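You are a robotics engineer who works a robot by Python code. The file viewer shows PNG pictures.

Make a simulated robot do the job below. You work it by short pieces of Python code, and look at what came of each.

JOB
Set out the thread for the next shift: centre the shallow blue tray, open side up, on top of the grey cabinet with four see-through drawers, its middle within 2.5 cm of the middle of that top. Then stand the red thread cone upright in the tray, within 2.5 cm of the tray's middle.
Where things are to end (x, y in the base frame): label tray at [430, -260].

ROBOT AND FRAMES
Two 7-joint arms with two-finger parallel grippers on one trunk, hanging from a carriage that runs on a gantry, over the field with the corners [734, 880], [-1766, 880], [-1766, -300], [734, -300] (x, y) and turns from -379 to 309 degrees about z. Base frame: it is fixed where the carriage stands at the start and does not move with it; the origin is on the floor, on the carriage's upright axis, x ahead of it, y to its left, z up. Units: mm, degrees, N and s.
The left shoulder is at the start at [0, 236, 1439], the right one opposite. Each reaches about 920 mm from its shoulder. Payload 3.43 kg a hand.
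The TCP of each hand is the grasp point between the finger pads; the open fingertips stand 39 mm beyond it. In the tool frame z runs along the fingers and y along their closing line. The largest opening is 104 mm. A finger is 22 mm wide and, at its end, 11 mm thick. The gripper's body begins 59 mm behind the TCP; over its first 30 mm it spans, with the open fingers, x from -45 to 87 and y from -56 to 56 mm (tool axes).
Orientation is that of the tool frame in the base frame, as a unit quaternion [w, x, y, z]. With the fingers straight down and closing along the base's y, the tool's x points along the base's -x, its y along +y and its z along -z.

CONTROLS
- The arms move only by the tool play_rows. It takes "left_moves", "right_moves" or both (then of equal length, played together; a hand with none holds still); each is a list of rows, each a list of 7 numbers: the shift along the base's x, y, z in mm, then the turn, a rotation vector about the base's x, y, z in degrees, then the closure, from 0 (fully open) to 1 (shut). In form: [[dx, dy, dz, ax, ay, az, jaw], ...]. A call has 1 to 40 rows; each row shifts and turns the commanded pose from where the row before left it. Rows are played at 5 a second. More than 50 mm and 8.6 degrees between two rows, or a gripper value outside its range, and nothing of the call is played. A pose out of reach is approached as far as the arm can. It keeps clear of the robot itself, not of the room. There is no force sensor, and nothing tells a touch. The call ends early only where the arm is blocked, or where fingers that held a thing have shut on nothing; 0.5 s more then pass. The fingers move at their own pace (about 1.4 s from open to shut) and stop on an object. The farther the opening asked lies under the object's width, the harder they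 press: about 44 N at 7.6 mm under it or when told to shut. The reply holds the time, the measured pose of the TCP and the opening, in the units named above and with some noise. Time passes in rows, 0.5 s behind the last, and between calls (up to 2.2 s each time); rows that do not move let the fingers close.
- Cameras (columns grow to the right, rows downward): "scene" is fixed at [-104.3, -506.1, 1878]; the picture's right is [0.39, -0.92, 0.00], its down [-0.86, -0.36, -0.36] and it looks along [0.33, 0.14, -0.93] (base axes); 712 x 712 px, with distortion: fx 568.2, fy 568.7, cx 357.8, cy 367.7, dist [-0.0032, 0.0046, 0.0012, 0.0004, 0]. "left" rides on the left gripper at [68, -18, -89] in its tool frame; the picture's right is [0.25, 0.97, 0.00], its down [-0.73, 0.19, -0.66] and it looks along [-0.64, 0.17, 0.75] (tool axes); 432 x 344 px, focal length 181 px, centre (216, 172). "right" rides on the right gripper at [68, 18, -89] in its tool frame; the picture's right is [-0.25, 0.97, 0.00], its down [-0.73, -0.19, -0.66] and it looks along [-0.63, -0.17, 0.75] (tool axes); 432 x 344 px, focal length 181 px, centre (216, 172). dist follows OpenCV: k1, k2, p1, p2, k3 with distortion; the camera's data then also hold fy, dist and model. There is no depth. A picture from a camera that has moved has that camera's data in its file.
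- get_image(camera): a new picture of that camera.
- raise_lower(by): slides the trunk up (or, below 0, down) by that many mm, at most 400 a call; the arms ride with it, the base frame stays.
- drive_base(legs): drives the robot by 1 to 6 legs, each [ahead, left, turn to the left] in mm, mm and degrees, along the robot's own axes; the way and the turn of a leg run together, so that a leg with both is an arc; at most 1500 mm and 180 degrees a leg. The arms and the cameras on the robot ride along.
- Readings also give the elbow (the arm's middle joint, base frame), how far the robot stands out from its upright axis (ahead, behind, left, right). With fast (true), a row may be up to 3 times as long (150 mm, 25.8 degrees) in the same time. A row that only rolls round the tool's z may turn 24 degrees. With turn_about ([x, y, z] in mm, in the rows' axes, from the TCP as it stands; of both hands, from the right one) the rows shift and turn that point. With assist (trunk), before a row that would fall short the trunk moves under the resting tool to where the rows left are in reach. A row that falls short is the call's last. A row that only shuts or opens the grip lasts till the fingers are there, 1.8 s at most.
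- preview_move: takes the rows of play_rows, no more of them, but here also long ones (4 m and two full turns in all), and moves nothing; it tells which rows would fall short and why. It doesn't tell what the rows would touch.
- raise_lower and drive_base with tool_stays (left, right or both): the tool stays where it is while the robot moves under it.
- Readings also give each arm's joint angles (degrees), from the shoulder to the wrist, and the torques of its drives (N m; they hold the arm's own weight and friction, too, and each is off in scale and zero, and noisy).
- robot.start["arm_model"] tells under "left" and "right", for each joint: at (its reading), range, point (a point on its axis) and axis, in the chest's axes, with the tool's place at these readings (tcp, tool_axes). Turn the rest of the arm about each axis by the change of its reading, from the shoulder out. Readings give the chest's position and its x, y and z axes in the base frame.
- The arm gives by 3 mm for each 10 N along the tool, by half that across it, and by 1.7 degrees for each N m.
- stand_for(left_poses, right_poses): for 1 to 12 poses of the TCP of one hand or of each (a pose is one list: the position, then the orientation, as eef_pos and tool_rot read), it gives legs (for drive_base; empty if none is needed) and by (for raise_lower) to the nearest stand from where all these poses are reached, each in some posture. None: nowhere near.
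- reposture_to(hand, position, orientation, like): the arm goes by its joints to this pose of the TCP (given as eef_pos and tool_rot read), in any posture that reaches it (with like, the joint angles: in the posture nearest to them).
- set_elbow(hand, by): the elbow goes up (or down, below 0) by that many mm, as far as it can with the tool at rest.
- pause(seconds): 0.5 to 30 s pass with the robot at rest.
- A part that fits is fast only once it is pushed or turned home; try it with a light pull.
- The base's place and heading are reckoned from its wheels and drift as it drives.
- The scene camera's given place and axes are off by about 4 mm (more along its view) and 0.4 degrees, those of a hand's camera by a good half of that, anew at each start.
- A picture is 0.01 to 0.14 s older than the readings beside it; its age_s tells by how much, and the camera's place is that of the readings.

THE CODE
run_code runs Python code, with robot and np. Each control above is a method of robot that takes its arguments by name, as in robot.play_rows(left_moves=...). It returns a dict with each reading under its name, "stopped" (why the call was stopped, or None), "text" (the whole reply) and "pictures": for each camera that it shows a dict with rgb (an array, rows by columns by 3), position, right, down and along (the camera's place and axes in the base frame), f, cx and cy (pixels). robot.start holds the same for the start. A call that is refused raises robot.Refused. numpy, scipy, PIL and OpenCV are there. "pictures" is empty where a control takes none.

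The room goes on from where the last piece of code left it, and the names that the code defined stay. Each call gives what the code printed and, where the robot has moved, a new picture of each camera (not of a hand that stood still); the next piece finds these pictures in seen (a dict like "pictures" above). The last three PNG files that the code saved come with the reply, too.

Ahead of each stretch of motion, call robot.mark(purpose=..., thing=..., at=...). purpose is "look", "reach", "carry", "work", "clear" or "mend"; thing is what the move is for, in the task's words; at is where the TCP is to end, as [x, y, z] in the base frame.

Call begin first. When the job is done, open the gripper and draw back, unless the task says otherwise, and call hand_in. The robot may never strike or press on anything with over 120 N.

Request:
begin()

```text
The code runs in /workdir/runs/start0.
clock: 0.0
left_eef_pos: [330.2, -4.9, 1108.8]
left_tool_rot: [0.0, 0.0, 1.0, 0.0]
left_opening: 104.0
left_joint angles: [-36.1, -38.8, 85.3, 63.7, 55.8, -142.5, 91.9]
left_joint torques: [-0.28, 7.85, 16.95, 7.98, 0.09, 0.21, -0.28]
left_elbow: [34.7, 209.7, 1228.9]
right_eef_pos: [378.5, -532.4, 1155.0]
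right_tool_rot: [0.0, 0.001, 1.0, 0.0]
right_opening: 103.9
right_joint angles: [38.1, -9.2, 66.7, 60.6, 105.8, 163.9, 67.8]
right_joint torques: [-0.19, 19.54, 20.57, 6.69, -0.02, 0.25, 0.19]
right_elbow: [104.1, -316.4, 1224.4]
trunk travel left (down, up): [-453.0, 187.0]
robot x, y, heading: [-0.1, 1.1, -0.1]
stands out: [439.0, 172.0, 381.0, 598.0]
chest position: [-0.4, -1.0, 1439.3]
chest axes: [[1.0, 0.0, 0.0], [0.0, 1.0, 0.0], [0.0, 0.0, 1.0]]
at 0 s; pictures: scene, right, left
```

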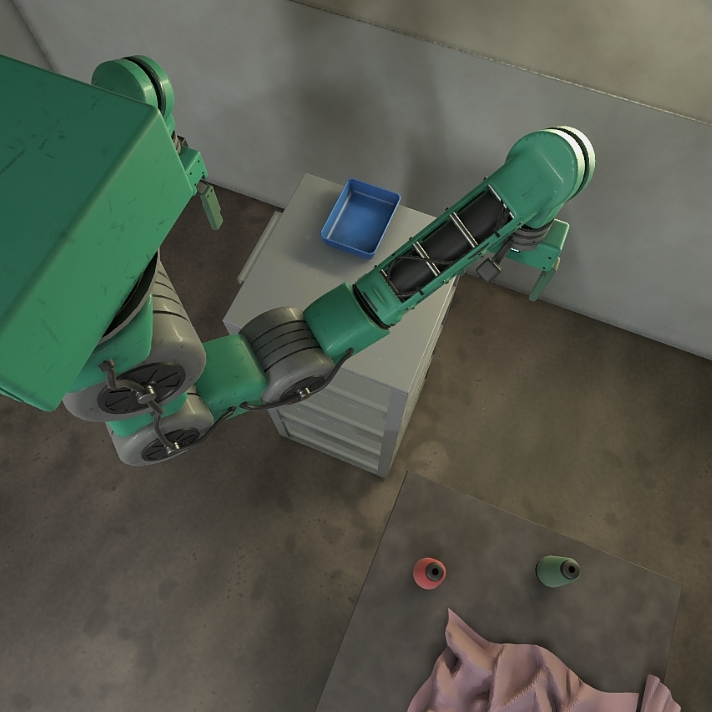

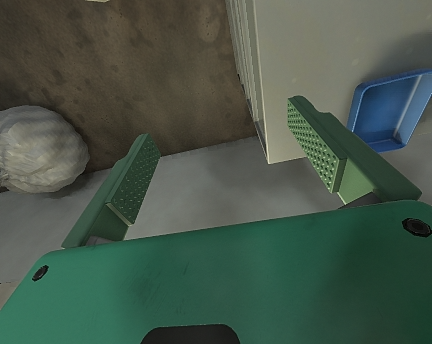

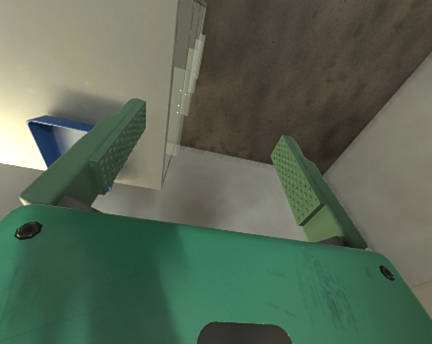

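```python
import numpy as np, cv2
from PIL import Image
st=robot.start
print(st.keys())
for k,v in st['pictures'].items():
    print(k,{a:(b if a!='rgb' else b.shape) for a,b in v.items()})
print(st['arm_model'])
print(st['text'])
def crop(pic,box,s,name):
    im=Image.fromarray(pic['rgb']).crop(box)
    im=im.resize((int(im.width*s),int(im.height*s)),Image.BICUBIC); im.save(name)
P0=st['pictures']
crop(P0['scene'],(200,150,500,500),3.5,'a.png')
crop(P0['scene'],(380,450,712,712),3.5,'b.png')
crop(P0['right'],(0,0,432,344),3,'c.png')
```

```text
dict_keys(['stopped', 'text', 'clock', 'left_eef_pos', 'left_tool_rot', 'left_opening', 'left_joint angles', 'left_joint torques', 'left_elbow', 'right_eef_pos', 'right_tool_rot', 'right_opening', 'right_joint angles', 'right_joint torques', 'right_elbow', 'trunk travel left (down, up)', 'robot x, y, heading', 'stands out', 'chest position', 'chest axes', 'pictures', 'arm_model'])
scene {'position': array([-104.3, -506.1, 1878. ]), 'right': array([ 0.3885, -0.9214,  0.    ]), 'down': array([-0.859 , -0.3622, -0.3618]), 'along': array([ 0.3334,  0.1406, -0.9323]), 'f': 568.2, 'cx': 357.8, 'cy': 367.7, 'fy': 568.7, 'dist': array([-0.0032,  0.0046,  0.0012,  0.0004,  0.    ]), 'model': 'radial', 'age_s': 0.117, 'rgb': (712, 712, 3)}
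right {'position': array([ 311.9, -514.2, 1242.8]), 'right': array([2.536e-01, 9.673e-01, 1.000e-04]), 'down': array([ 0.7281, -0.1909,  0.6583]), 'along': array([ 0.6369, -0.1669, -0.7527]), 'f': 181.1, 'cx': 216.0, 'cy': 172.0, 'age_s': 0.122, 'rgb': (344, 432, 3)}
left {'position': array([ 261.6,  -22.2, 1198.2]), 'right': array([-2.526e-01,  9.676e-01, -7.000e-04]), 'down': array([0.7276, 0.1904, 0.6591]), 'along': array([ 0.6379,  0.166 , -0.7521]), 'f': 181.1, 'cx': 216.0, 'cy': 172.0, 'age_s': 0.117, 'rgb': (344, 432, 3)}
{'left': {'at': [-36.15, -38.82, 85.34, 63.68, 55.78, -142.5, 91.94], 'range': [[-107.0, 107.0], [-66.0, 124.0], [-26.0, 95.0], [2.0, 147.0], [-164.0, 164.0], [-164.0, 164.0], [-172.0, 172.0]], 'point': [[0.0, 235.9, 102.8], [0.0, 235.9, 0.0], [-81.8, 295.7, -126.0], [33.8, 211.3, -210.0], [135.5, 136.9, -203.6], [329.6, -4.9, -115.2], [329.7, -4.8, -185.2]], 'axis': [[0.0, 0.0, 1.0], [-0.5899, -0.8075, 0.0], [-0.5899, -0.8075, 0.0], [-0.5899, -0.8075, 0.0], [-0.7578, 0.5536, -0.3453], [-0.8659, 0.0295, 0.4993], [-0.001, -0.0003, 1.0]], 'slides': [False, False, False, False, False, False, False], 'tcp': [329.8, -4.8, -329.7], 'tool_axes': [[-1.0, 0.0004, -0.001], [0.0004, 1.0, 0.0003], [0.001, 0.0003, -1.0]]}, 'right': {'at': [38.06, -9.16, 66.66, 60.6, 105.85, 163.87, 67.77], 'range': [[-107.0, 107.0], [-66.0, 124.0], [-26.0, 95.0], [2.0, 147.0], [-164.0, 164.0], [-164.0, 164.0], [-172.0, 172.0]], 'point': [[0.0, -235.9, 102.8], [0.0, -235.9, 0.0], [-20.3, -220.0, -159.6], [103.0, -316.5, -214.9], [200.6, -393.0, -191.2], [378.5, -532.3, -70.6], [378.5, -532.3, -140.6]], 'axis': [[0.0, 0.0, -1.0], [-0.6165, -0.7873, 0.0], [-0.6165, -0.7873, 0.0], [-0.6165, -0.7873, 0.0], [0.6946, -0.5439, 0.4709], [0.802, -0.3277, -0.4994], [0.0009, -0.0002, -1.0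]], 'slides': [False, False, False, False, False, False, False], 'tcp': [378.7, -532.3, -285.1], 'tool_axes': [[-1.0, 0.0, -0.0009], [0.0, 1.0, -0.0002], [0.0009, -0.0002, -1.0]]}}
clock: 0.0
left_eef_pos: [330.2, -4.9, 1108.8]
left_tool_rot: [0.0, 0.0, 1.0, 0.0]
left_opening: 104.0
left_joint angles: [-36.1, -38.8, 85.3, 63.7, 55.8, -142.5, 91.9]
left_joint torques: [-0.28, 7.85, 16.95, 7.98, 0.09, 0.21, -0.28]
left_elbow: [34.7, 209.7, 1228.9]
right_eef_pos: [378.5, -532.4, 1155.0]
right_tool_rot: [0.0, 0.001, 1.0, 0.0]
right_opening: 103.9
right_joint angles: [38.1, -9.2, 66.7, 60.6, 105.8, 163.9, 67.8]
right_joint torques: [-0.19, 19.54, 20.57, 6.69, -0.02, 0.25, 0.19]
right_elbow: [104.1, -316.4, 1224.4]
trunk travel left (down, up): [-453.0, 187.0]
robot x, y, heading: [-0.1, 1.1, -0.1]
stands out: [439.0, 172.0, 381.0, 598.0]
chest position: [-0.4, -1.0, 1439.3]
chest axes: [[1.0, 0.0, 0.0], [0.0, 1.0, 0.0], [0.0, 0.0, 1.0]]
at 0 s; pictures: a.png, b.png, c.png
```

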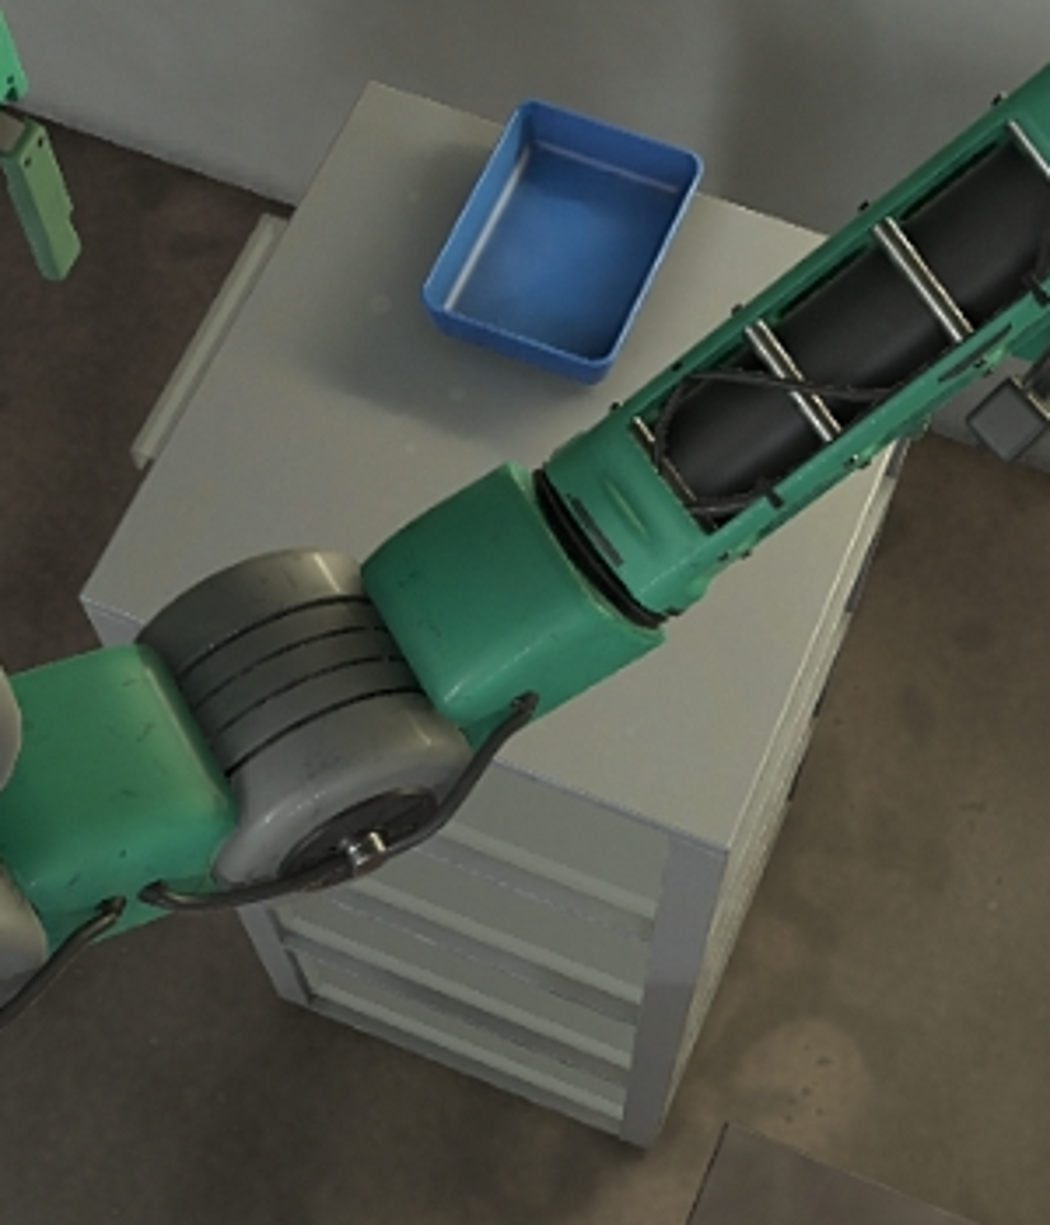

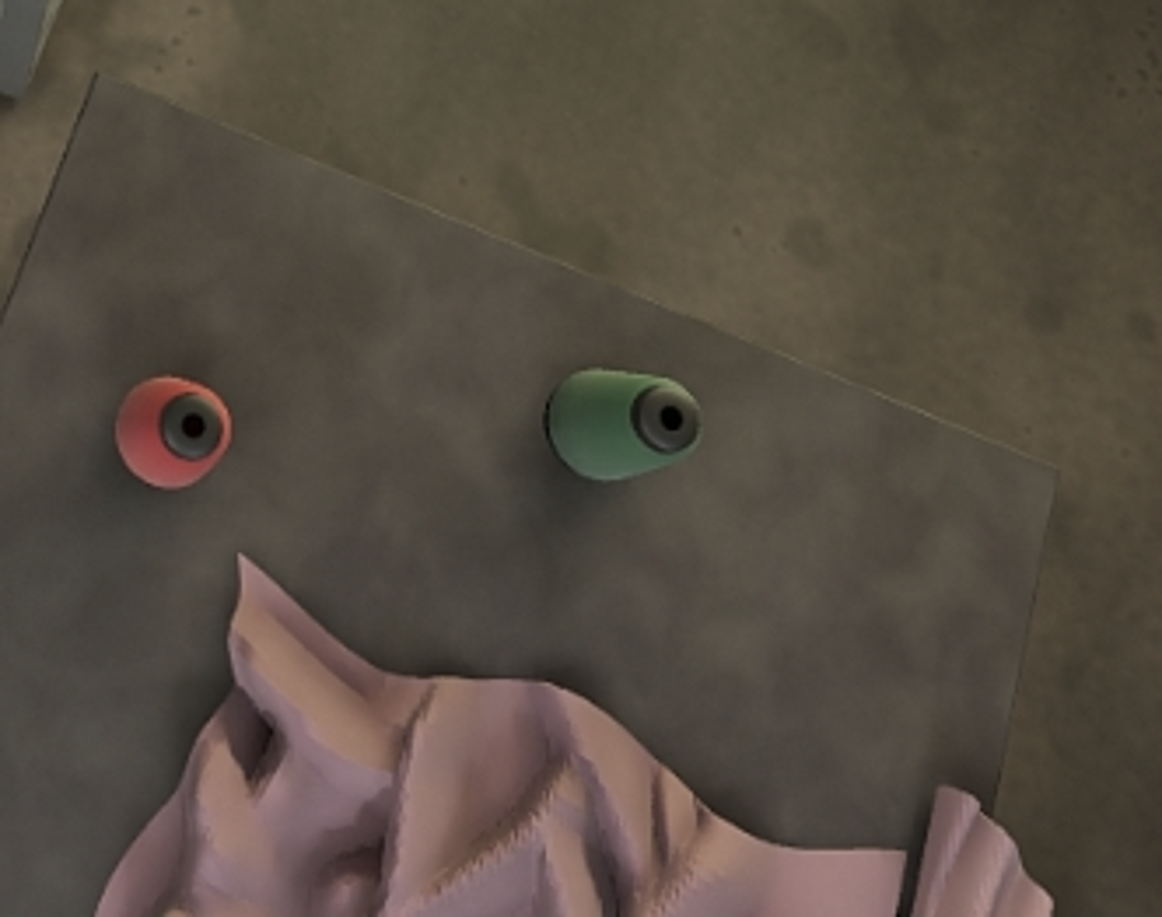

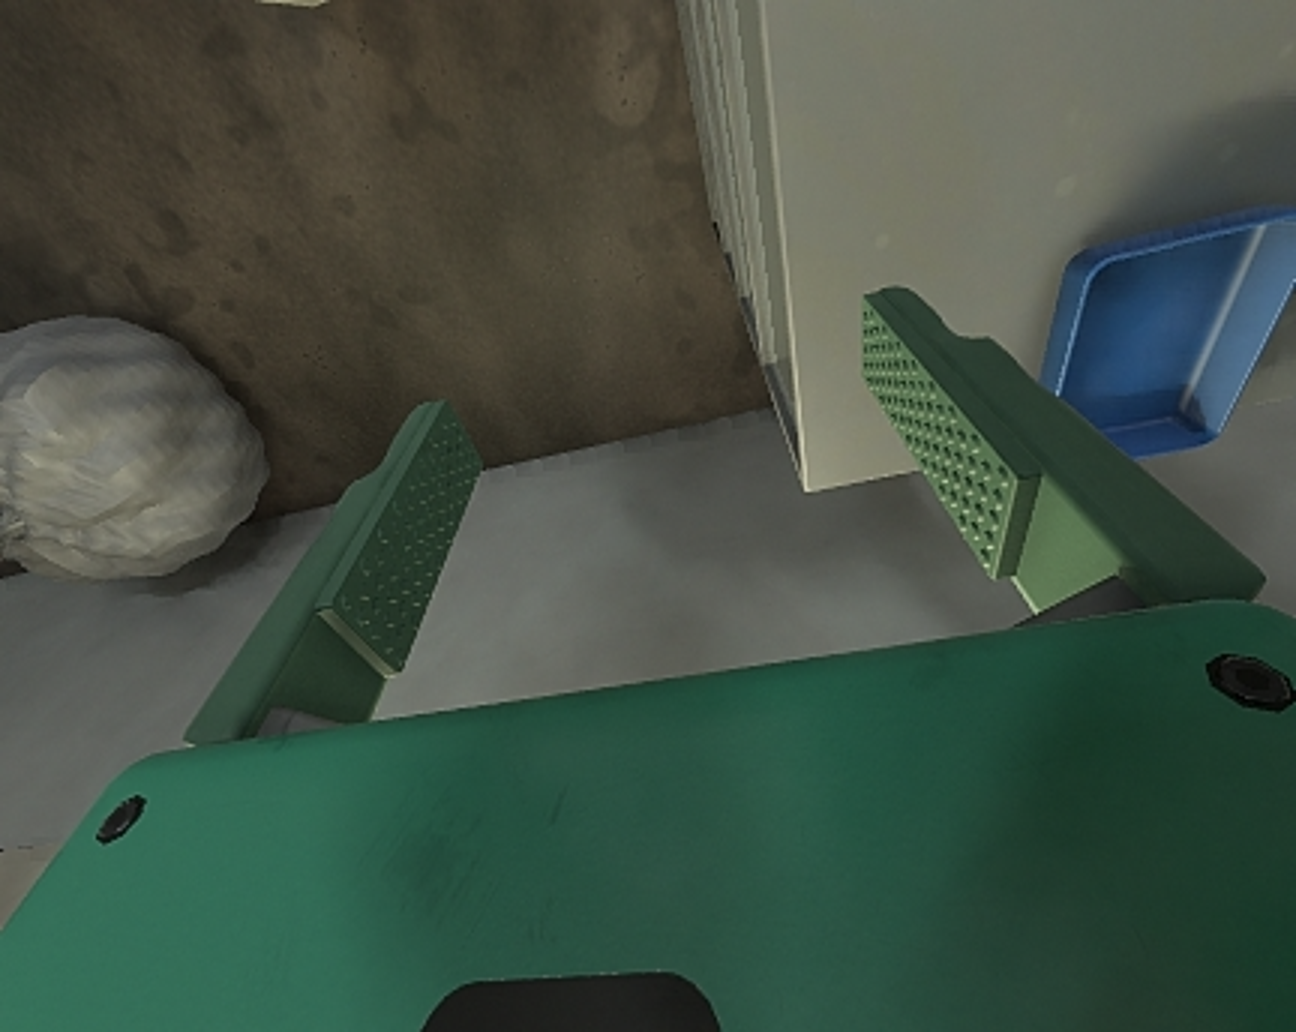

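```python
def ray(pic,u,v):
    fx=pic['f']; fy=pic.get('fy',fx)
    if 'dist' in pic:
        K=np.array([[fx,0,pic['cx']],[0,fy,pic['cy']],[0,0,1.]])
        x,y=cv2.undistortPoints(np.array([[[u,v]]],float),K,np.array(pic['dist'],float))[0,0]
    else:
        x,y=(u-pic['cx'])/fx,(v-pic['cy'])/fy
    d=np.array(pic['along'])+x*np.array(pic['right'])+y*np.array(pic['down'])
    return np.array(pic['position'],float),d/np.linalg.norm(d)
def onz(pic,u,v,z):
    o,d=ray(pic,u,v); return o+d*(z-o[2])/d[2]
def proj(pic,p):
    p=np.atleast_2d(np.array(p,float))-pic['position']
    x=p@pic['right']/(p@pic['along']); y=p@pic['down']/(p@pic['along'])
    if 'dist' in pic:
        k1,k2,p1,p2,k3=pic['dist']; r2=x*x+y*y; s=1+k1*r2+k2*r2*r2
        x,y=x*s+2*p1*x*y+p2*(r2+2*x*x), y*s+p1*(r2+2*y*y)+2*p2*x*y
    return np.stack([x*pic['f']+pic['cx'],y*pic.get('fy',pic['f'])+pic['cy']],-1)
def tri(*obs):
    A=np.zeros((3,3));b=np.zeros(3);R=[ray(*o) for o in obs]
    for o,d in R:
        M=np.eye(3)-np.outer(d,d);A+=M;b+=M@o
    p=np.linalg.solve(A,b)
    return p,[round(float(np.linalg.norm(np.cross(p-o,d))),1) for o,d in R]
np.set_printoptions(precision=1,suppress=True)
S,R,L=P0['scene'],P0['right'],P0['left']
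print(tri((S,306,173),(L,161,189)))
print('tray far-left rim',tri((S,200+525/3.5,150+101/3.5),(R,1217/3,438/3)))
print('tray near-right rim',tri((S,200+607/3.5,150+364/3.5),(R,1092/3,265/3),(L,27,121)))
for z in (780,800,820,850,880):
    print(z,onz(S,306,173,z),onz(S,223,320.5,z),onz(S,407.3,392.5,z),onz(R,268.3,163.3,z),onz(L,161,189,z))
print(onz(S,200+645/3.5,150+1147/3.5,0),onz(S,200+280/3.5,150+995/3.5,0))
crop(L,(0,0,432,344),3,'c.png')
crop(S,(305,165,415,275),9,'a.png')
crop(R,(330,55,432,165),9,'b.png')
```

```text
(array([630.3, -73.5, 874.4]), [1.0, 1.0])
tray far-left rim (array([ 615.1, -184.2,  923.3]), [1.7, 1.7])
tray near-right rim (array([ 471.6, -294.3,  915.1]), [2.4, 2.4, 0.9])
780 [700.6 -32.  780. ] [276.1 -32.1 780. ] [ 277.6 -454.5  780. ] [ 710.3 -442.4  780. ] [736.1 -88.9 780. ]
800 [686.  -40.7 800. ] [269.2 -40.8 800. ] [ 270.7 -455.4  800. ] [ 693.1 -445.5  800. ] [713.4 -85.7 800. ]
820 [671.3 -49.3 820. ] [262.2 -49.4 820. ] [ 263.7 -456.4  820. ] [ 675.9 -448.6  820. ] [690.7 -82.5 820. ]
850 [649.3 -62.3 850. ] [251.8 -62.4 850. ] [ 253.3 -457.8  850. ] [ 650.  -453.3  850. ] [656.7 -77.7 850. ]
880 [627.3 -75.2 880. ] [241.4 -75.3 880. ] [ 242.9 -459.2  880. ] [ 624.2 -457.9  880. ] [622.6 -72.9 880. ]
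[ 243.2 -454.3    0. ] [241.9 -73.8   0. ]
at 0 s; pictures: c.png, a.png, b.png
```

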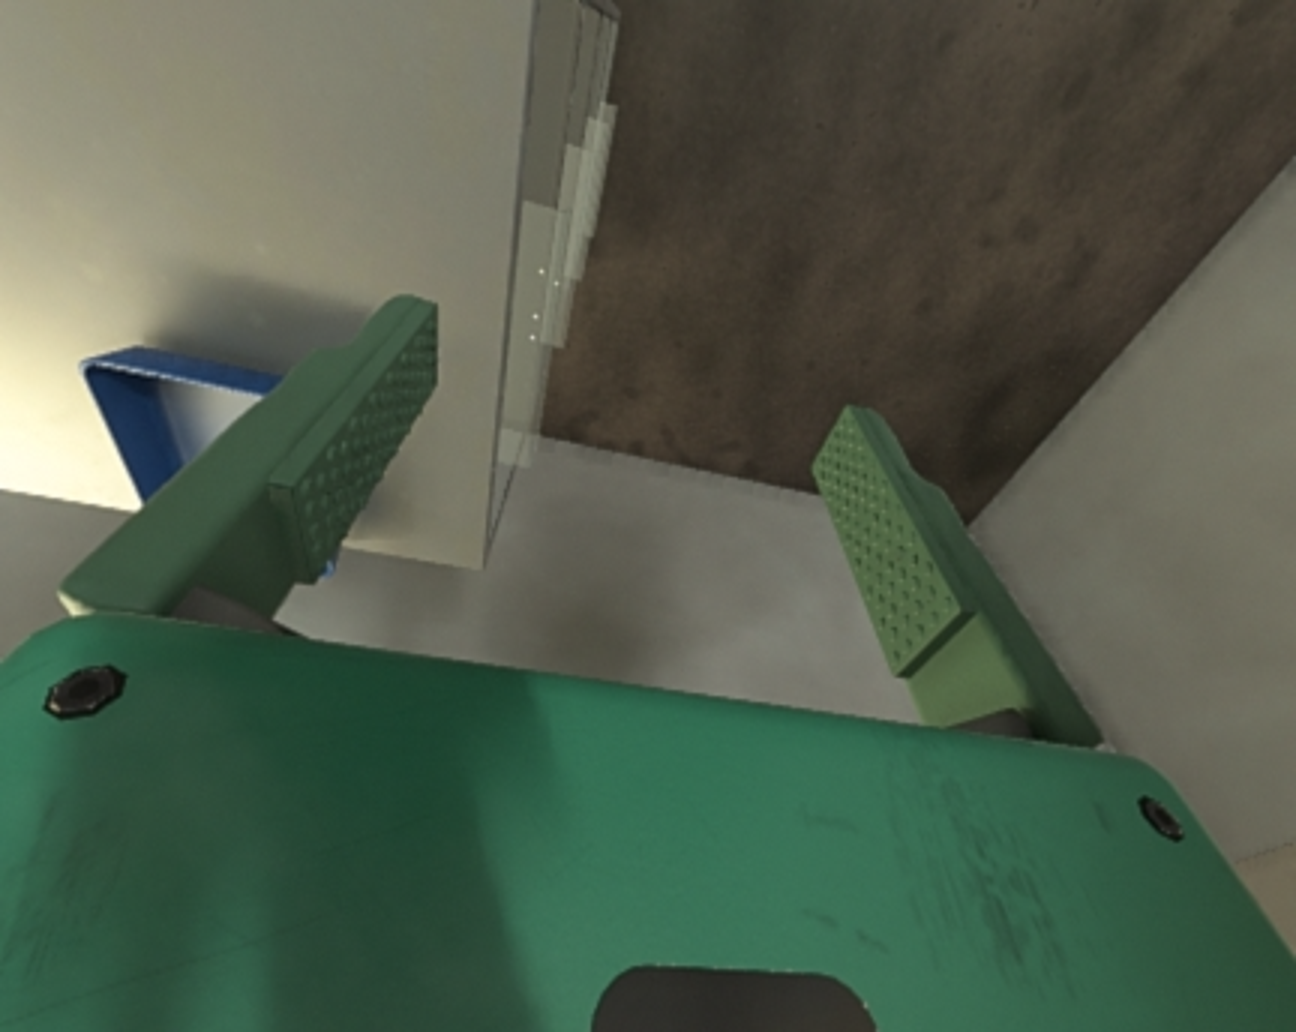

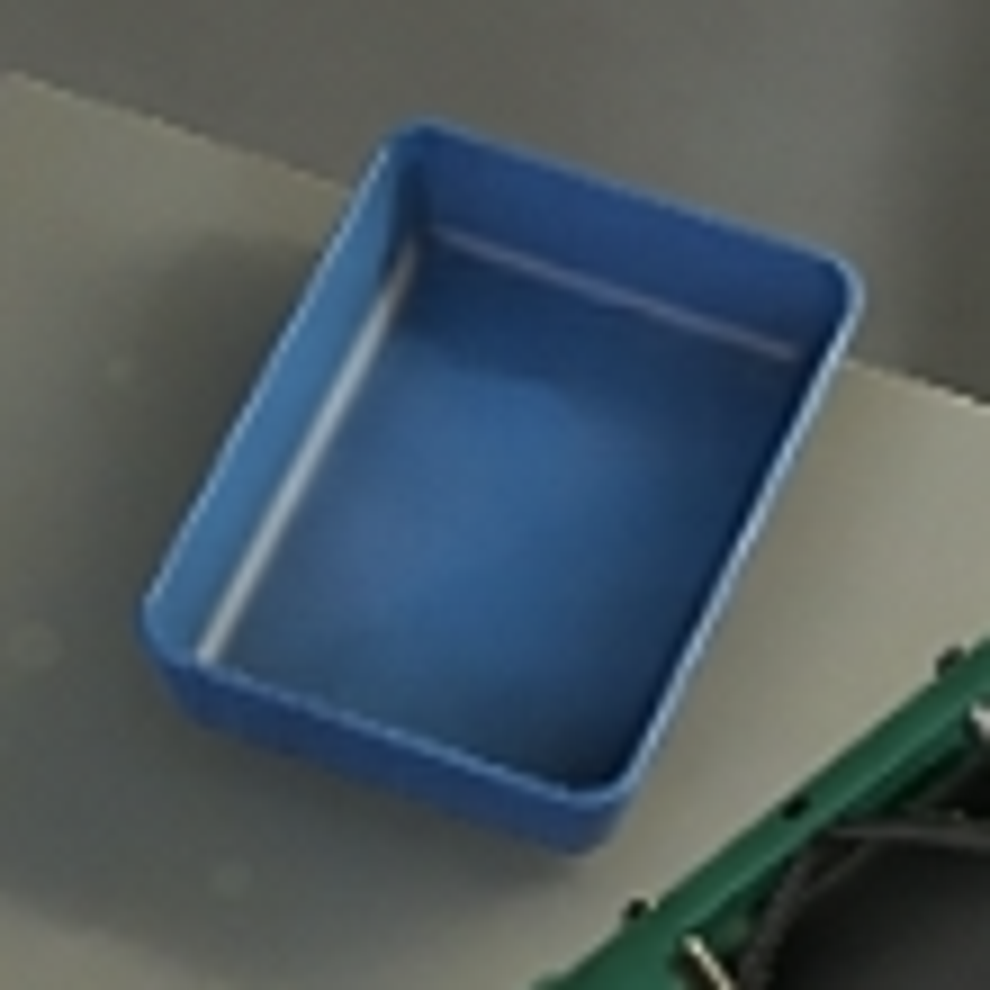

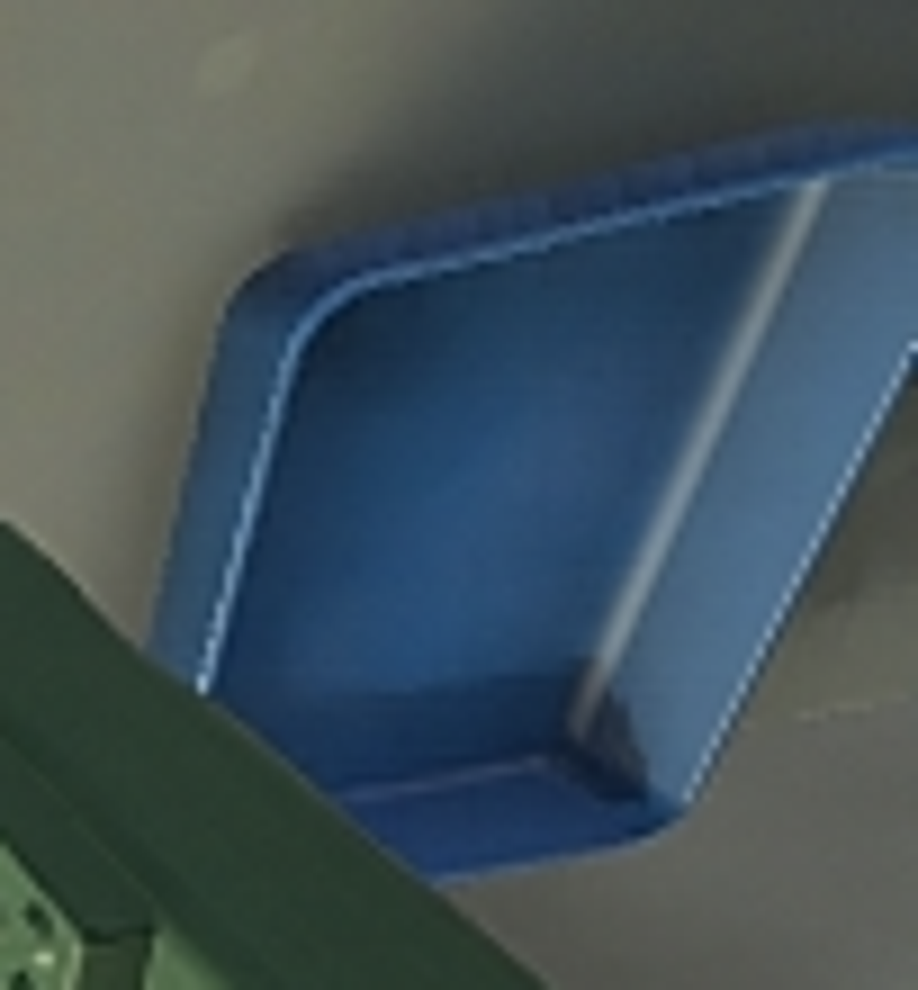

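```python
def cs(X,Y,o,s): return (o[0]+X/s-0.5,o[1]+Y/s-0.5)
sc={'left':[(150,590),(270,360),(380,148)],'far':[(450,121),(640,186),(825,251)],'right':[(858,320),(750,548),(642,780)],'near':[(560,804),(370,737),(185,673)]}
rc={'left':[(910,360),(800,590),(700,795)],'far':[(450,880),(630,845)],'right':[(285,350),(240,520),(198,685)],'near':[(370,272),(620,212),(880,153)]}
for z in (912,918,924):
    print('z',z)
    for k in sc:
        print(k,[onz(S,*cs(*p,(305,165),9),z)[:2] for p in sc[k]],[onz(R,*cs(*p,(330,55),9),z)[:2] for p in rc[k]])
print('bottom')
for z in (870,875,880):
    print(z,[onz(S,*cs(*p,(305,165),9),z)[:2] for p in [(220,735),(560,853)]],[onz(R,*cs(*p,(330,55),9),z)[:2] for p in [(300,245),(800,122),(222,320),(150,640)]])
crop(S,(400,540,460,600),15,'a.png')
crop(S,(525,540,595,600),15,'b.png')
for z in (700,750,800,850,900):
    print(z,'table corner',onz(S,407,470,z),onz(S,682,583,z),onz(R,105,1,z),onz(R,87,1,z))
```

```text
z 912
left [array([ 486.4, -176.9]), array([ 553.7, -176.6]), array([ 618.2, -176.2])] [array([ 512.1, -174.8]), array([ 561.9, -173.8]), array([ 615.3, -173. ])]
far [array([ 631.7, -188.2]), array([ 631.6, -236. ]), array([ 631.2, -282.2])] [array([ 627.6, -222.4]), array([ 627.1, -183.5])]
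right [array([ 616.2, -296.3]), array([ 548.9, -296.5]), array([ 483.2, -297.1])] [array([ 478.9, -294. ]), array([ 514.2, -294.3]), array([ 553.8, -294.2])]
near [array([ 470.5, -282.8]), array([ 470.1, -237.5]), array([ 469.5, -193. ])] [array([ 467.3, -282. ]), array([ 467.5, -240.2]), array([ 468.4, -198.3])]
z 918
left [array([ 482.7, -178.9]), array([ 549.7, -178.7]), array([ 613.7, -178.3])] [array([ 508.4, -181. ]), array([ 557.4, -179.9]), array([ 609.8, -179.2])]
far [array([ 627.1, -190.2]), array([ 627.1, -237.7]), array([ 626.6, -283.6])] [array([ 621.8, -227.7]), array([ 621.4, -189.5])]
right [array([ 611.7, -297.6]), array([ 544.8, -297.8]), array([ 479.6, -298.4])] [array([ 475.8, -298. ]), array([ 510.5, -298.3]), array([ 549.4, -298.2])]
near [array([ 467. , -284.2]), array([ 466.6, -239.2]), array([ 465.9, -195. ])] [array([ 464.5, -286.2]), array([ 464.7, -245.1]), array([ 465.5, -204. ])]
z 924
left [array([ 479., -181.]), array([ 545.6, -180.7]), array([ 609.2, -180.3])] [array([ 504.8, -187.1]), array([ 552.8, -186.1]), array([ 604.3, -185.4])]
far [array([ 622.5, -192.1]), array([ 622.5, -239.4]), array([ 622.1, -285. ])] [array([ 616.1, -233. ]), array([ 615.7, -195.5])]
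right [array([ 607.2, -298.9]), array([ 540.8, -299.1]), array([ 475.9, -299.7])] [array([ 472.8, -301.9]), array([ 506.9, -302.2]), array([ 545. , -302.2])]
near [array([ 463.4, -285.6]), array([ 463. , -240.9]), array([ 462.3, -196.9])] [array([ 461.6, -290.4]), array([ 461.8, -250.1]), array([ 462.7, -209.8])]
bottom
870 [array([ 482.2, -193.7]), array([ 483.5, -278.1])] [array([ 477.3, -268.4]), array([ 477.6, -176.6]), array([ 489.7, -280.9]), array([ 567.9, -280.6])]
875 [array([ 479.3, -195.3]), array([ 480.6, -279.3])] [array([ 475.1, -271.7]), array([ 475.4, -181.1]), array([ 487.3, -284. ]), array([ 564.5, -283.7])]
880 [array([ 476.4, -196.8]), array([ 477.7, -280.4])] [array([ 472.9, -275. ]), array([ 473.1, -185.7]), array([ 484.9, -287.1]), array([ 561.1, -286.9])]
700 table corner [ 146.8 -511.1  700. ] [  149.6 -1080.6   700. ] [ 230.5 -743.1  700. ] [ 220.6 -781.1  700. ]
750 table corner [ 136.2 -510.9  750. ] [  138.8 -1056.2   750. ] [ 238. -722.  750.] [ 229.  -756.5  750. ]
800 table corner [ 125.5 -510.7  800. ] [  128.  -1031.8   800. ] [ 245.5 -700.9  800. ] [ 237.4 -731.9  800. ]
850 table corner [ 114.8 -510.5  850. ] [  117.2 -1007.4   850. ] [ 253.  -679.8  850. ] [ 245.8 -707.3  850. ]
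900 table corner [ 104.2 -510.3  900. ] [ 106.5 -983.   900. ] [ 260.5 -658.7  900. ] [ 254.2 -682.7  900. ]
at 0 s; pictures: a.png, b.png
```

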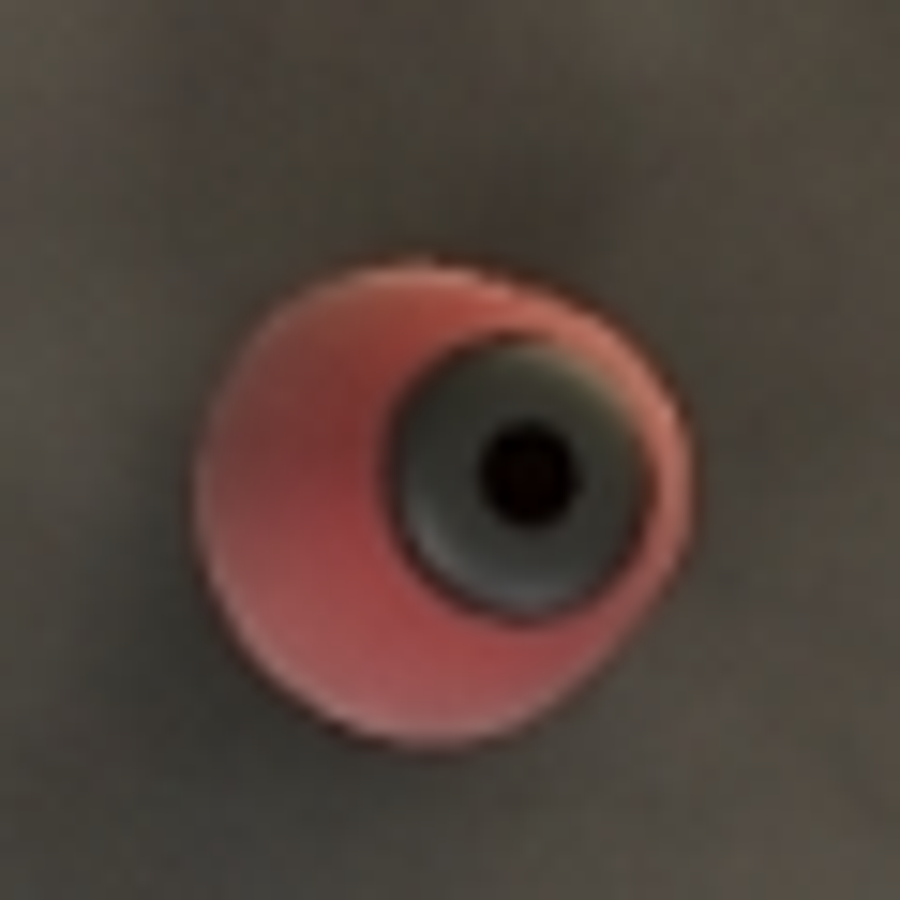

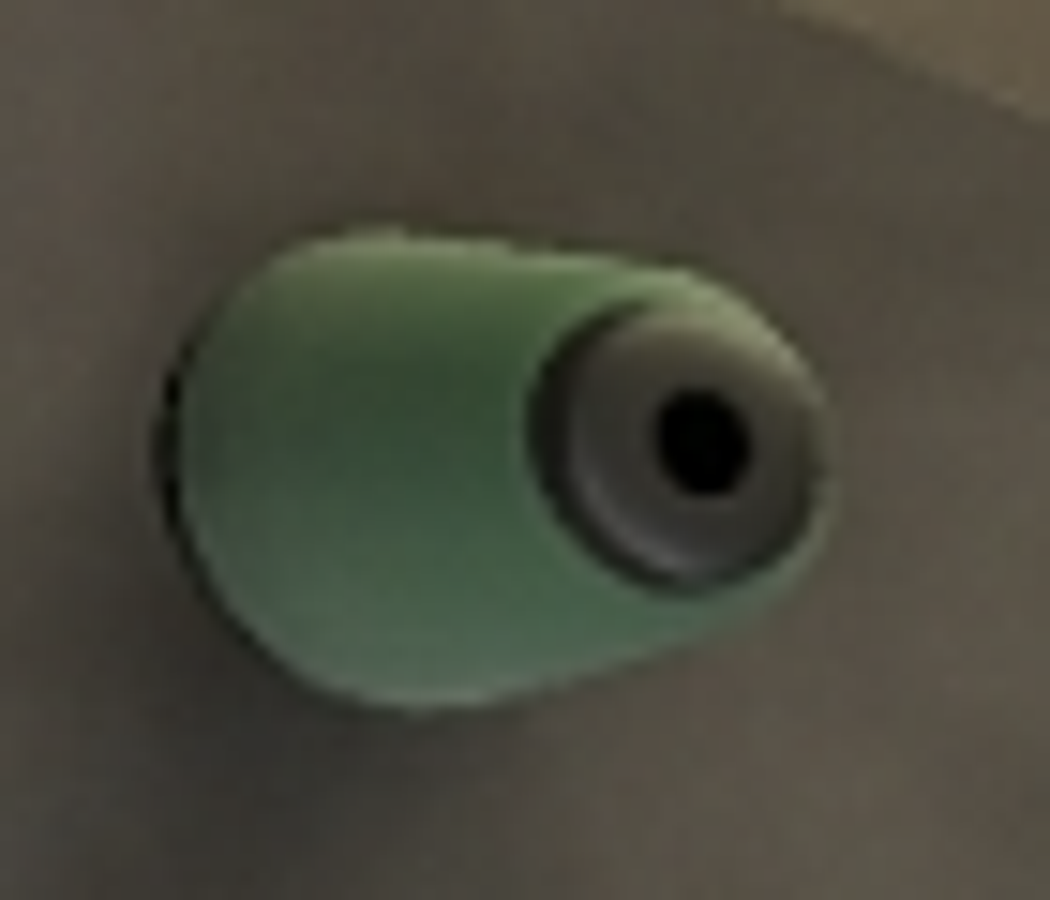

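```python
from scipy.spatial.transform import Rotation as Rot, Slerp
def q2R(q): return Rot.from_quat([q[1],q[2],q[3],q[0]])
def R2q(r): q=r.as_quat(); return [float(q[3]),float(q[0]),float(q[1]),float(q[2])]
DOWN=q2R([0,0,1,0])
def ori(yaw=0,rx=0,ry=0): return Rot.from_euler('xyz',[rx,ry,yaw],degrees=True)*DOWN
def bez(P,n=400):
    P=np.array(P,float); t=np.linspace(0,1,n)[:,None,None]; Q=np.repeat(P[None],n,0)
    while Q.shape[1]>1: Q=Q[:,:-1]*(1-t)+Q[:,1:]*t
    return Q[:,0]
def rows_along(C,R0,R1,j0,j1,vmax=38,wmax=7,ramp=3,rspan=(0,1),jspan=(0,1)):
    s=np.r_[0,np.cumsum(np.linalg.norm(np.diff(C,axis=0),axis=1))]; Ltot=s[-1]
    ang=np.degrees((R1*R0.inv()).magnitude())/(rspan[1]-rspan[0])
    for n in range(2,80):
        k=np.arange(n); w=np.minimum(1,np.minimum((k+.7)/ramp,(n-k-.5)/ramp)); w=w/w.sum()
        if w.max()*Ltot<=vmax and w.max()*ang<=wmax: break
    u=np.clip(np.r_[0,np.cumsum(w)],0,1)
    P=np.stack([np.interp(u*Ltot,s,C[:,i]) for i in range(3)],1)
    ur=np.clip((u-rspan[0])/(rspan[1]-rspan[0]),0,1); uj=np.clip((u-jspan[0])/(jspan[1]-jspan[0]),0,1)
    rv=np.degrees((R1*R0.inv()).as_rotvec())
    return [[*map(float,P[i+1]-P[i]),*map(float,rv*(ur[i+1]-ur[i])),float(j0+(j1-j0)*uj[i+1])] for i in range(n)]
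for z in (800,850,900,950): print(z,'red top',onz(S,*cs(527,473,(400,540),15),z),'red base',onz(S,*cs(432,505,(400,540),15),z-100),'green',onz(S,*cs(703,440,(525,540),15),z))
print('wall',onz(S,280,208,0),onz(S,700,355,0))
# pad corners in the tool frame
for X,Y in [(864,296),(864,378),(1017,478),(992,578)]:
    o,d=ray(R,X/3,Y/3); t=(-532.4+52-o[1])/d[1]; print('pad',o+t*d-np.array(st['right_eef_pos']))
poses=[[546,-297,929]+R2q(ori()),[435,-324,929]+R2q(ori()),[-90,-650,850]+R2q(ori(-90)),[-90,-650,1050]+R2q(ori(-90)),[435,-265,980]+R2q(ori(0))]
print(robot.stand_for(right_poses=poses)['text'])
p0=np.array(st['right_eef_pos'])
print(robot.preview_move(right_moves=[[167.5,235,-140,0,0,0,.5],[0,0,-86,0,0,0,.5],[-111,-27,0,0,0,0,.5],[0,0,100,0,0,0,.5],[-200,-280,0,0,0,-45,.5],[-325,-46,0,0,0,-45,.5],[0,0,-190,0,0,0,.5]])['text'])
```

```text
800 red top [ -24.  -621.1  800. ] red base [ -25.  -621.7  700. ] green [  74.6 -845.1  800. ]
850 red top [ -27.7 -615.8  850. ] red base [ -28.4 -616.8  750. ] green [  66.3 -829.3  850. ]
900 red top [ -31.4 -610.4  900. ] red base [ -31.7 -611.9  800. ] green [  58.  -813.6  900. ]
950 red top [ -35.2 -605.1  950. ] red base [ -35.1 -607.   850. ] green [  49.7 -797.9  950. ]
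wall [1075.4  327.8    0. ] [ 1088.5 -1331.2     0. ]
pad [-15.9  52.  -29. ]
pad [  3.6  52.  -29. ]
pad [-15.7  52.   34.2]
pad [ 3.6 52.  33.8]
legs: []
by: -100.0
every row is in reach
at 0 s; pictures: scene
```

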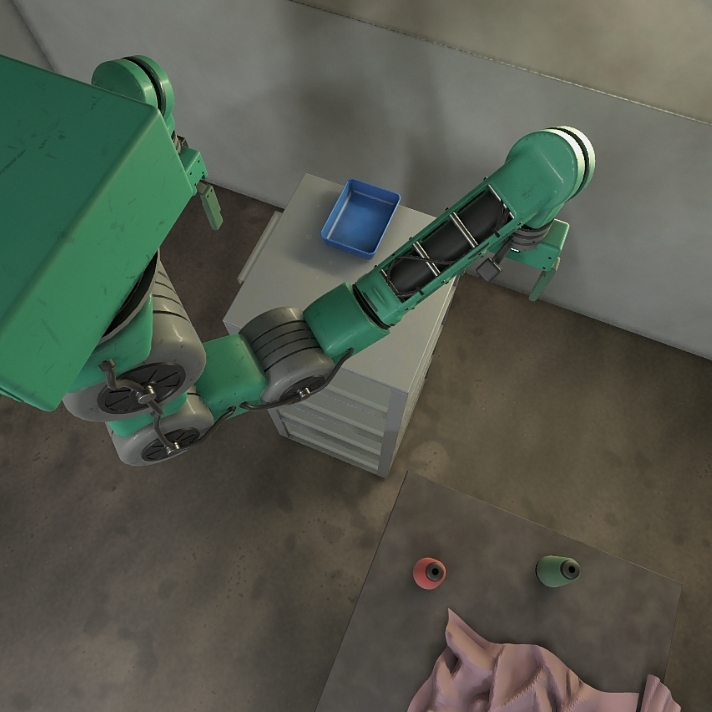

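```python
cmd={'p':p0.copy(),'R':ori(),'j':0.}
def go(ctrl,R1=None,j1=None,extra=[],preview=False,**kw):
    R1=cmd['R'] if R1 is None else R1; j1=cmd['j'] if j1 is None else j1
    rows=rows_along(bez([cmd['p']]+list(ctrl)),cmd['R'],R1,cmd['j'],j1,**kw)+list(extra)
    if preview:
        print(len(rows),robot.preview_move(right_moves=rows)['text']); return rows
    r=robot.play_rows(right_moves=rows)
    cmd.update(p=cmd['p']+np.array(rows)[:,:3].sum(0),R=R1,j=rows[-1][6])
    print(len(rows),'rows; stopped:',r['stopped'],'| cmd',cmd['p'],'| meas',r['right_eef_pos'],r['right_tool_rot'],r['right_opening'])
    print(r['right_joint angles'],r['right_joint torques'])
    return r
robot.mark(purpose='reach',thing='shallow blue tray',at=[546,-297,929])
r=go([[470,-400,1150],[546,-297,1090],[546,-297,995]],j1=.5)
```

```text
13 rows; stopped: None | cmd [ 546. -297.  995.] | meas [546.2, -295.5, 992.8] [-0.001, 0.002, 1.0, -0.001] 52.2
[6.2, 15.5, 22.6, 61.4, 136.8, 123.7, 130.9] [-0.29, 24.96, 19.78, 7.31, 0.05, 0.2, 0.21]
at 3 s; pictures: scene, right
```

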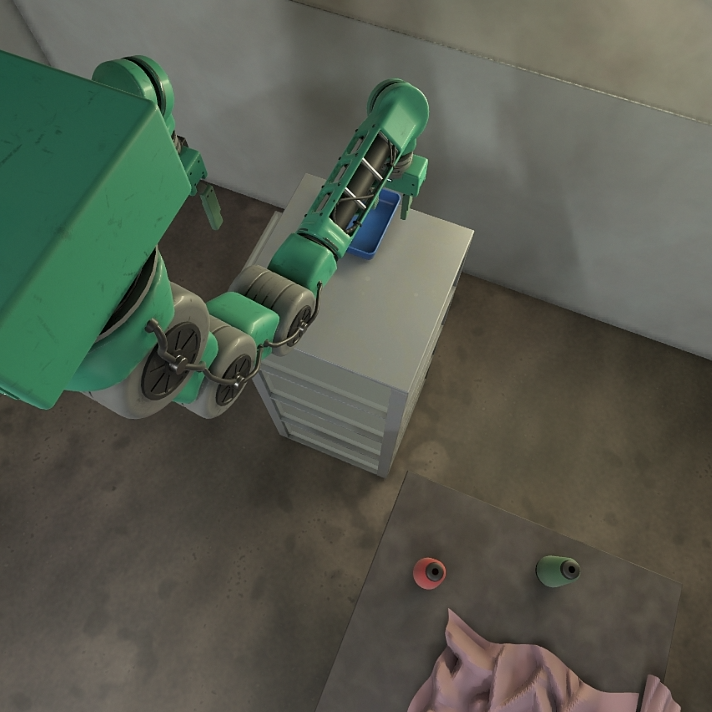

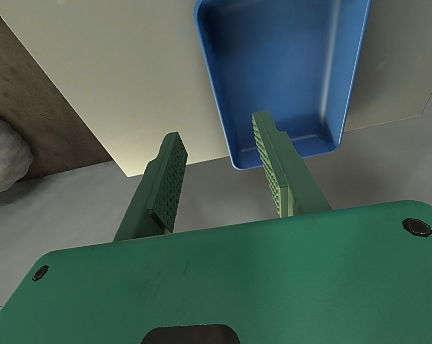

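```python
S1,R1p=seen['scene'],seen['right']
print(R1p['position'])
print('far right corner',tri((S1,473.5,230.5),(R1p,128,177),(R,268.3,163.3)))
print('far left',tri((S1,306,173),(R1p,420,116),(L,161,189)))
def rrect(c,hx,hy,rad,z,yaw=0):
    pts=[]
    for sx,sy,a0 in((1,1,0),(-1,1,90),(-1,-1,180),(1,-1,270)):
        for a in np.radians(np.linspace(a0,a0+90,6)): pts.append([sx*(hx-rad)+rad*np.cos(a),sy*(hy-rad)+rad*np.sin(a),0])
    pts=Rot.from_euler('z',yaw,degrees=True).apply(pts)+[c[0],c[1],z]
    return pts
def overlay(pic,curves,box,s,name):
    im=np.array(Image.fromarray(pic['rgb']).crop(box).resize((int((box[2]-box[0])*s),int((box[3]-box[1])*s)),Image.BICUBIC))
    for c in curves:
        uv=(proj(pic,c)+.5-box[:2])*s
        cv2.polylines(im,[np.round(uv).astype(np.int32)],True,(255,255,0),1,cv2.LINE_AA)
    Image.fromarray(im).save(name)
overlay(R1p,[rrect((546,-238),80,60,12,917)],(170,0,400,190),5,'a.png')
crop(R1p,(170,0,400,190),5,'b.png')
```

```text
[ 479.9 -277.  1082.3]
far right corner (array([ 628.5, -457.8,  876.8]), [1.6, 0.3, 1.3])
far left (array([625.9, -73.6, 879.6]), [2.2, 1.6, 1.9])
at 3 s; pictures: a.png, b.png
```

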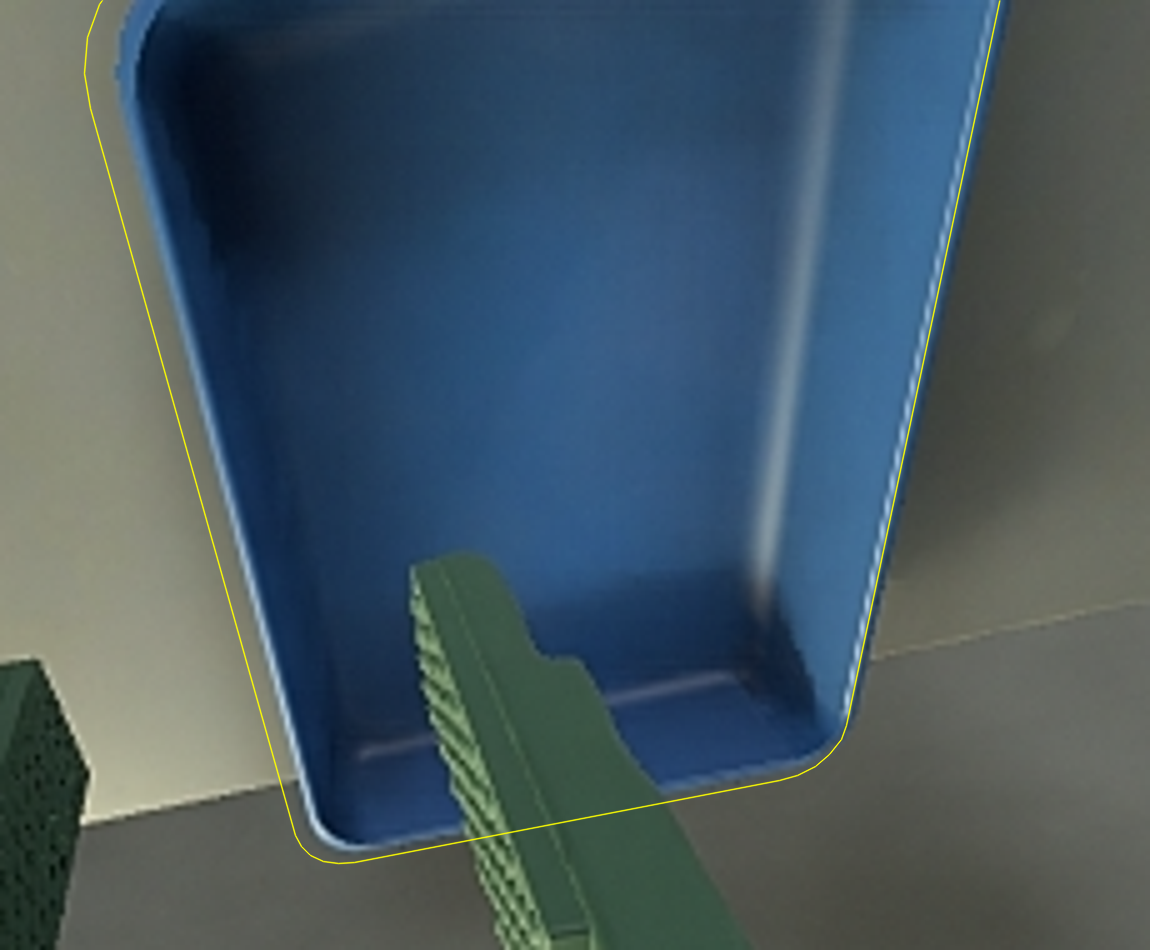

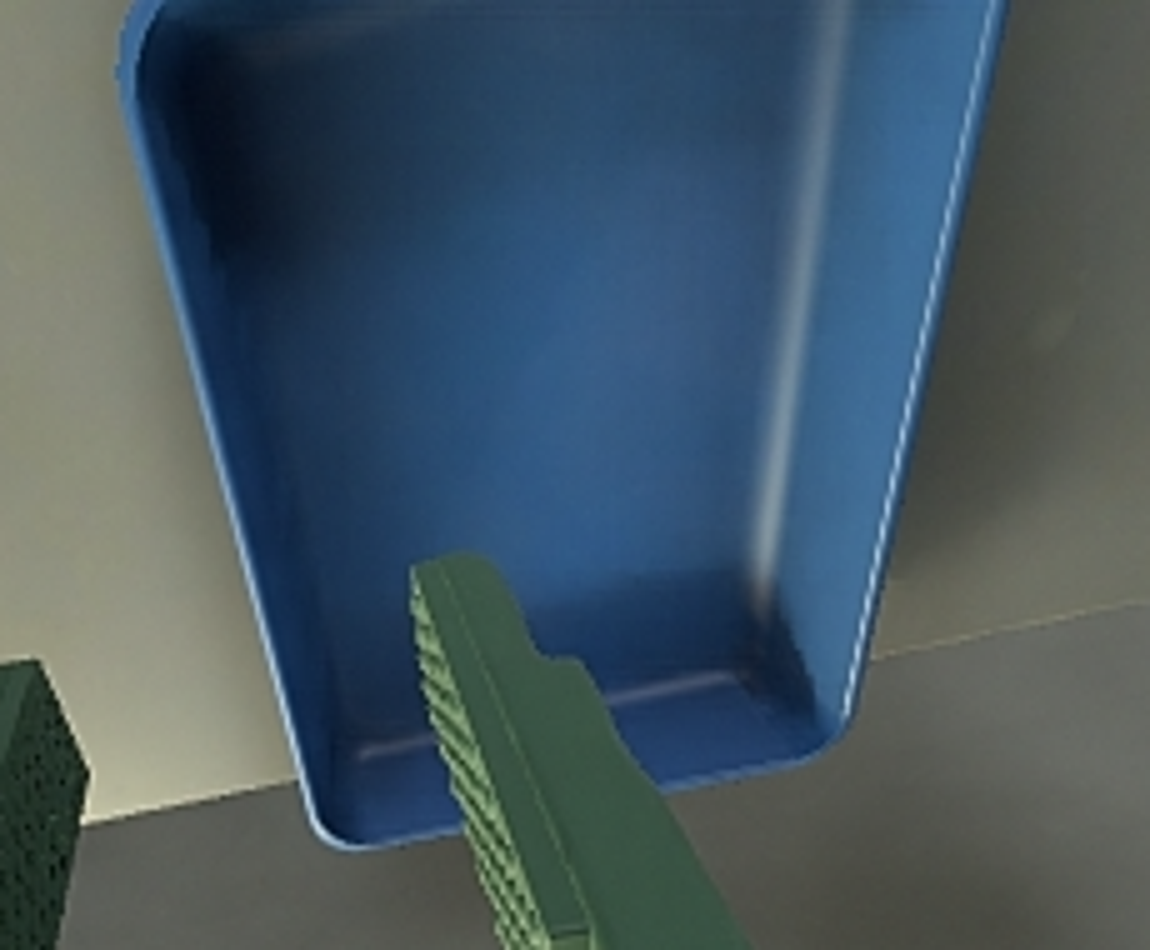

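```python
g=robot.get_image(camera='right'); R2=g['pictures']['right']; print(g['text']); print(R2['position'],R2['along'].round(4).tolist())
overlay(R2,[rrect((546,-238),80,60,12,917)],(170,0,400,190),5,'a.png')
for pic in (R1p,R2):
  a=pic['rgb'].astype(int); m=(a[...,2]-a[...,0])>22
  for v in (30,60,90,120,145):
    u=np.where(m[v,170:400])[0]+170
    print(v,[ (onz(pic,u.min()-.5,v,z)[:2],onz(pic,u.max()+.5,v,z)[:2]) for z in (913,918)])
```

```text
taken
[ 479.9 -277.  1082.3] [0.6336, -0.1709, -0.7546]
30 [(array([ 484.2, -294.5]), array([ 516.1, -173.8])), (array([ 484.1, -294. ]), array([ 515. , -176.8]))]
60 [(array([ 503.9, -294.5]), array([ 535.6, -174.1])), (array([ 503.2, -294. ]), array([ 534. , -177.2]))]
90 [(array([ 527.7, -294.5]), array([ 559.4, -173.7])), (array([ 526.2, -294. ]), array([ 557.1, -176.7]))]
120 [(array([ 557.1, -293.6]), array([ 588.4, -174.1])), (array([ 554.9, -293.1]), array([ 585.2, -177.2]))]
145 [(array([ 587. , -294.2]), array([ 618.2, -174.7])), (array([ 583.9, -293.7]), array([ 614.1, -177.8]))]
30 [(array([ 484.2, -294.5]), array([ 516.1, -173.8])), (array([ 484.1, -294. ]), array([ 515. , -176.8]))]
60 [(array([ 503.9, -294.5]), array([ 535.6, -174.1])), (array([ 503.2, -294. ]), array([ 534. , -177.2]))]
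90 [(array([ 527.7, -294.5]), array([ 559.4, -173.7])), (array([ 526.2, -294. ]), array([ 557.1, -176.7]))]
120 [(array([ 557.1, -293.6]), array([ 588.4, -174.1])), (array([ 554.9, -293.1]), array([ 585.2, -177.2]))]
145 [(array([ 587. , -294.2]), array([ 618.2, -174.7])), (array([ 583.9, -293.7]), array([ 614.1, -177.8]))]
at 3 s; pictures: a.png
```

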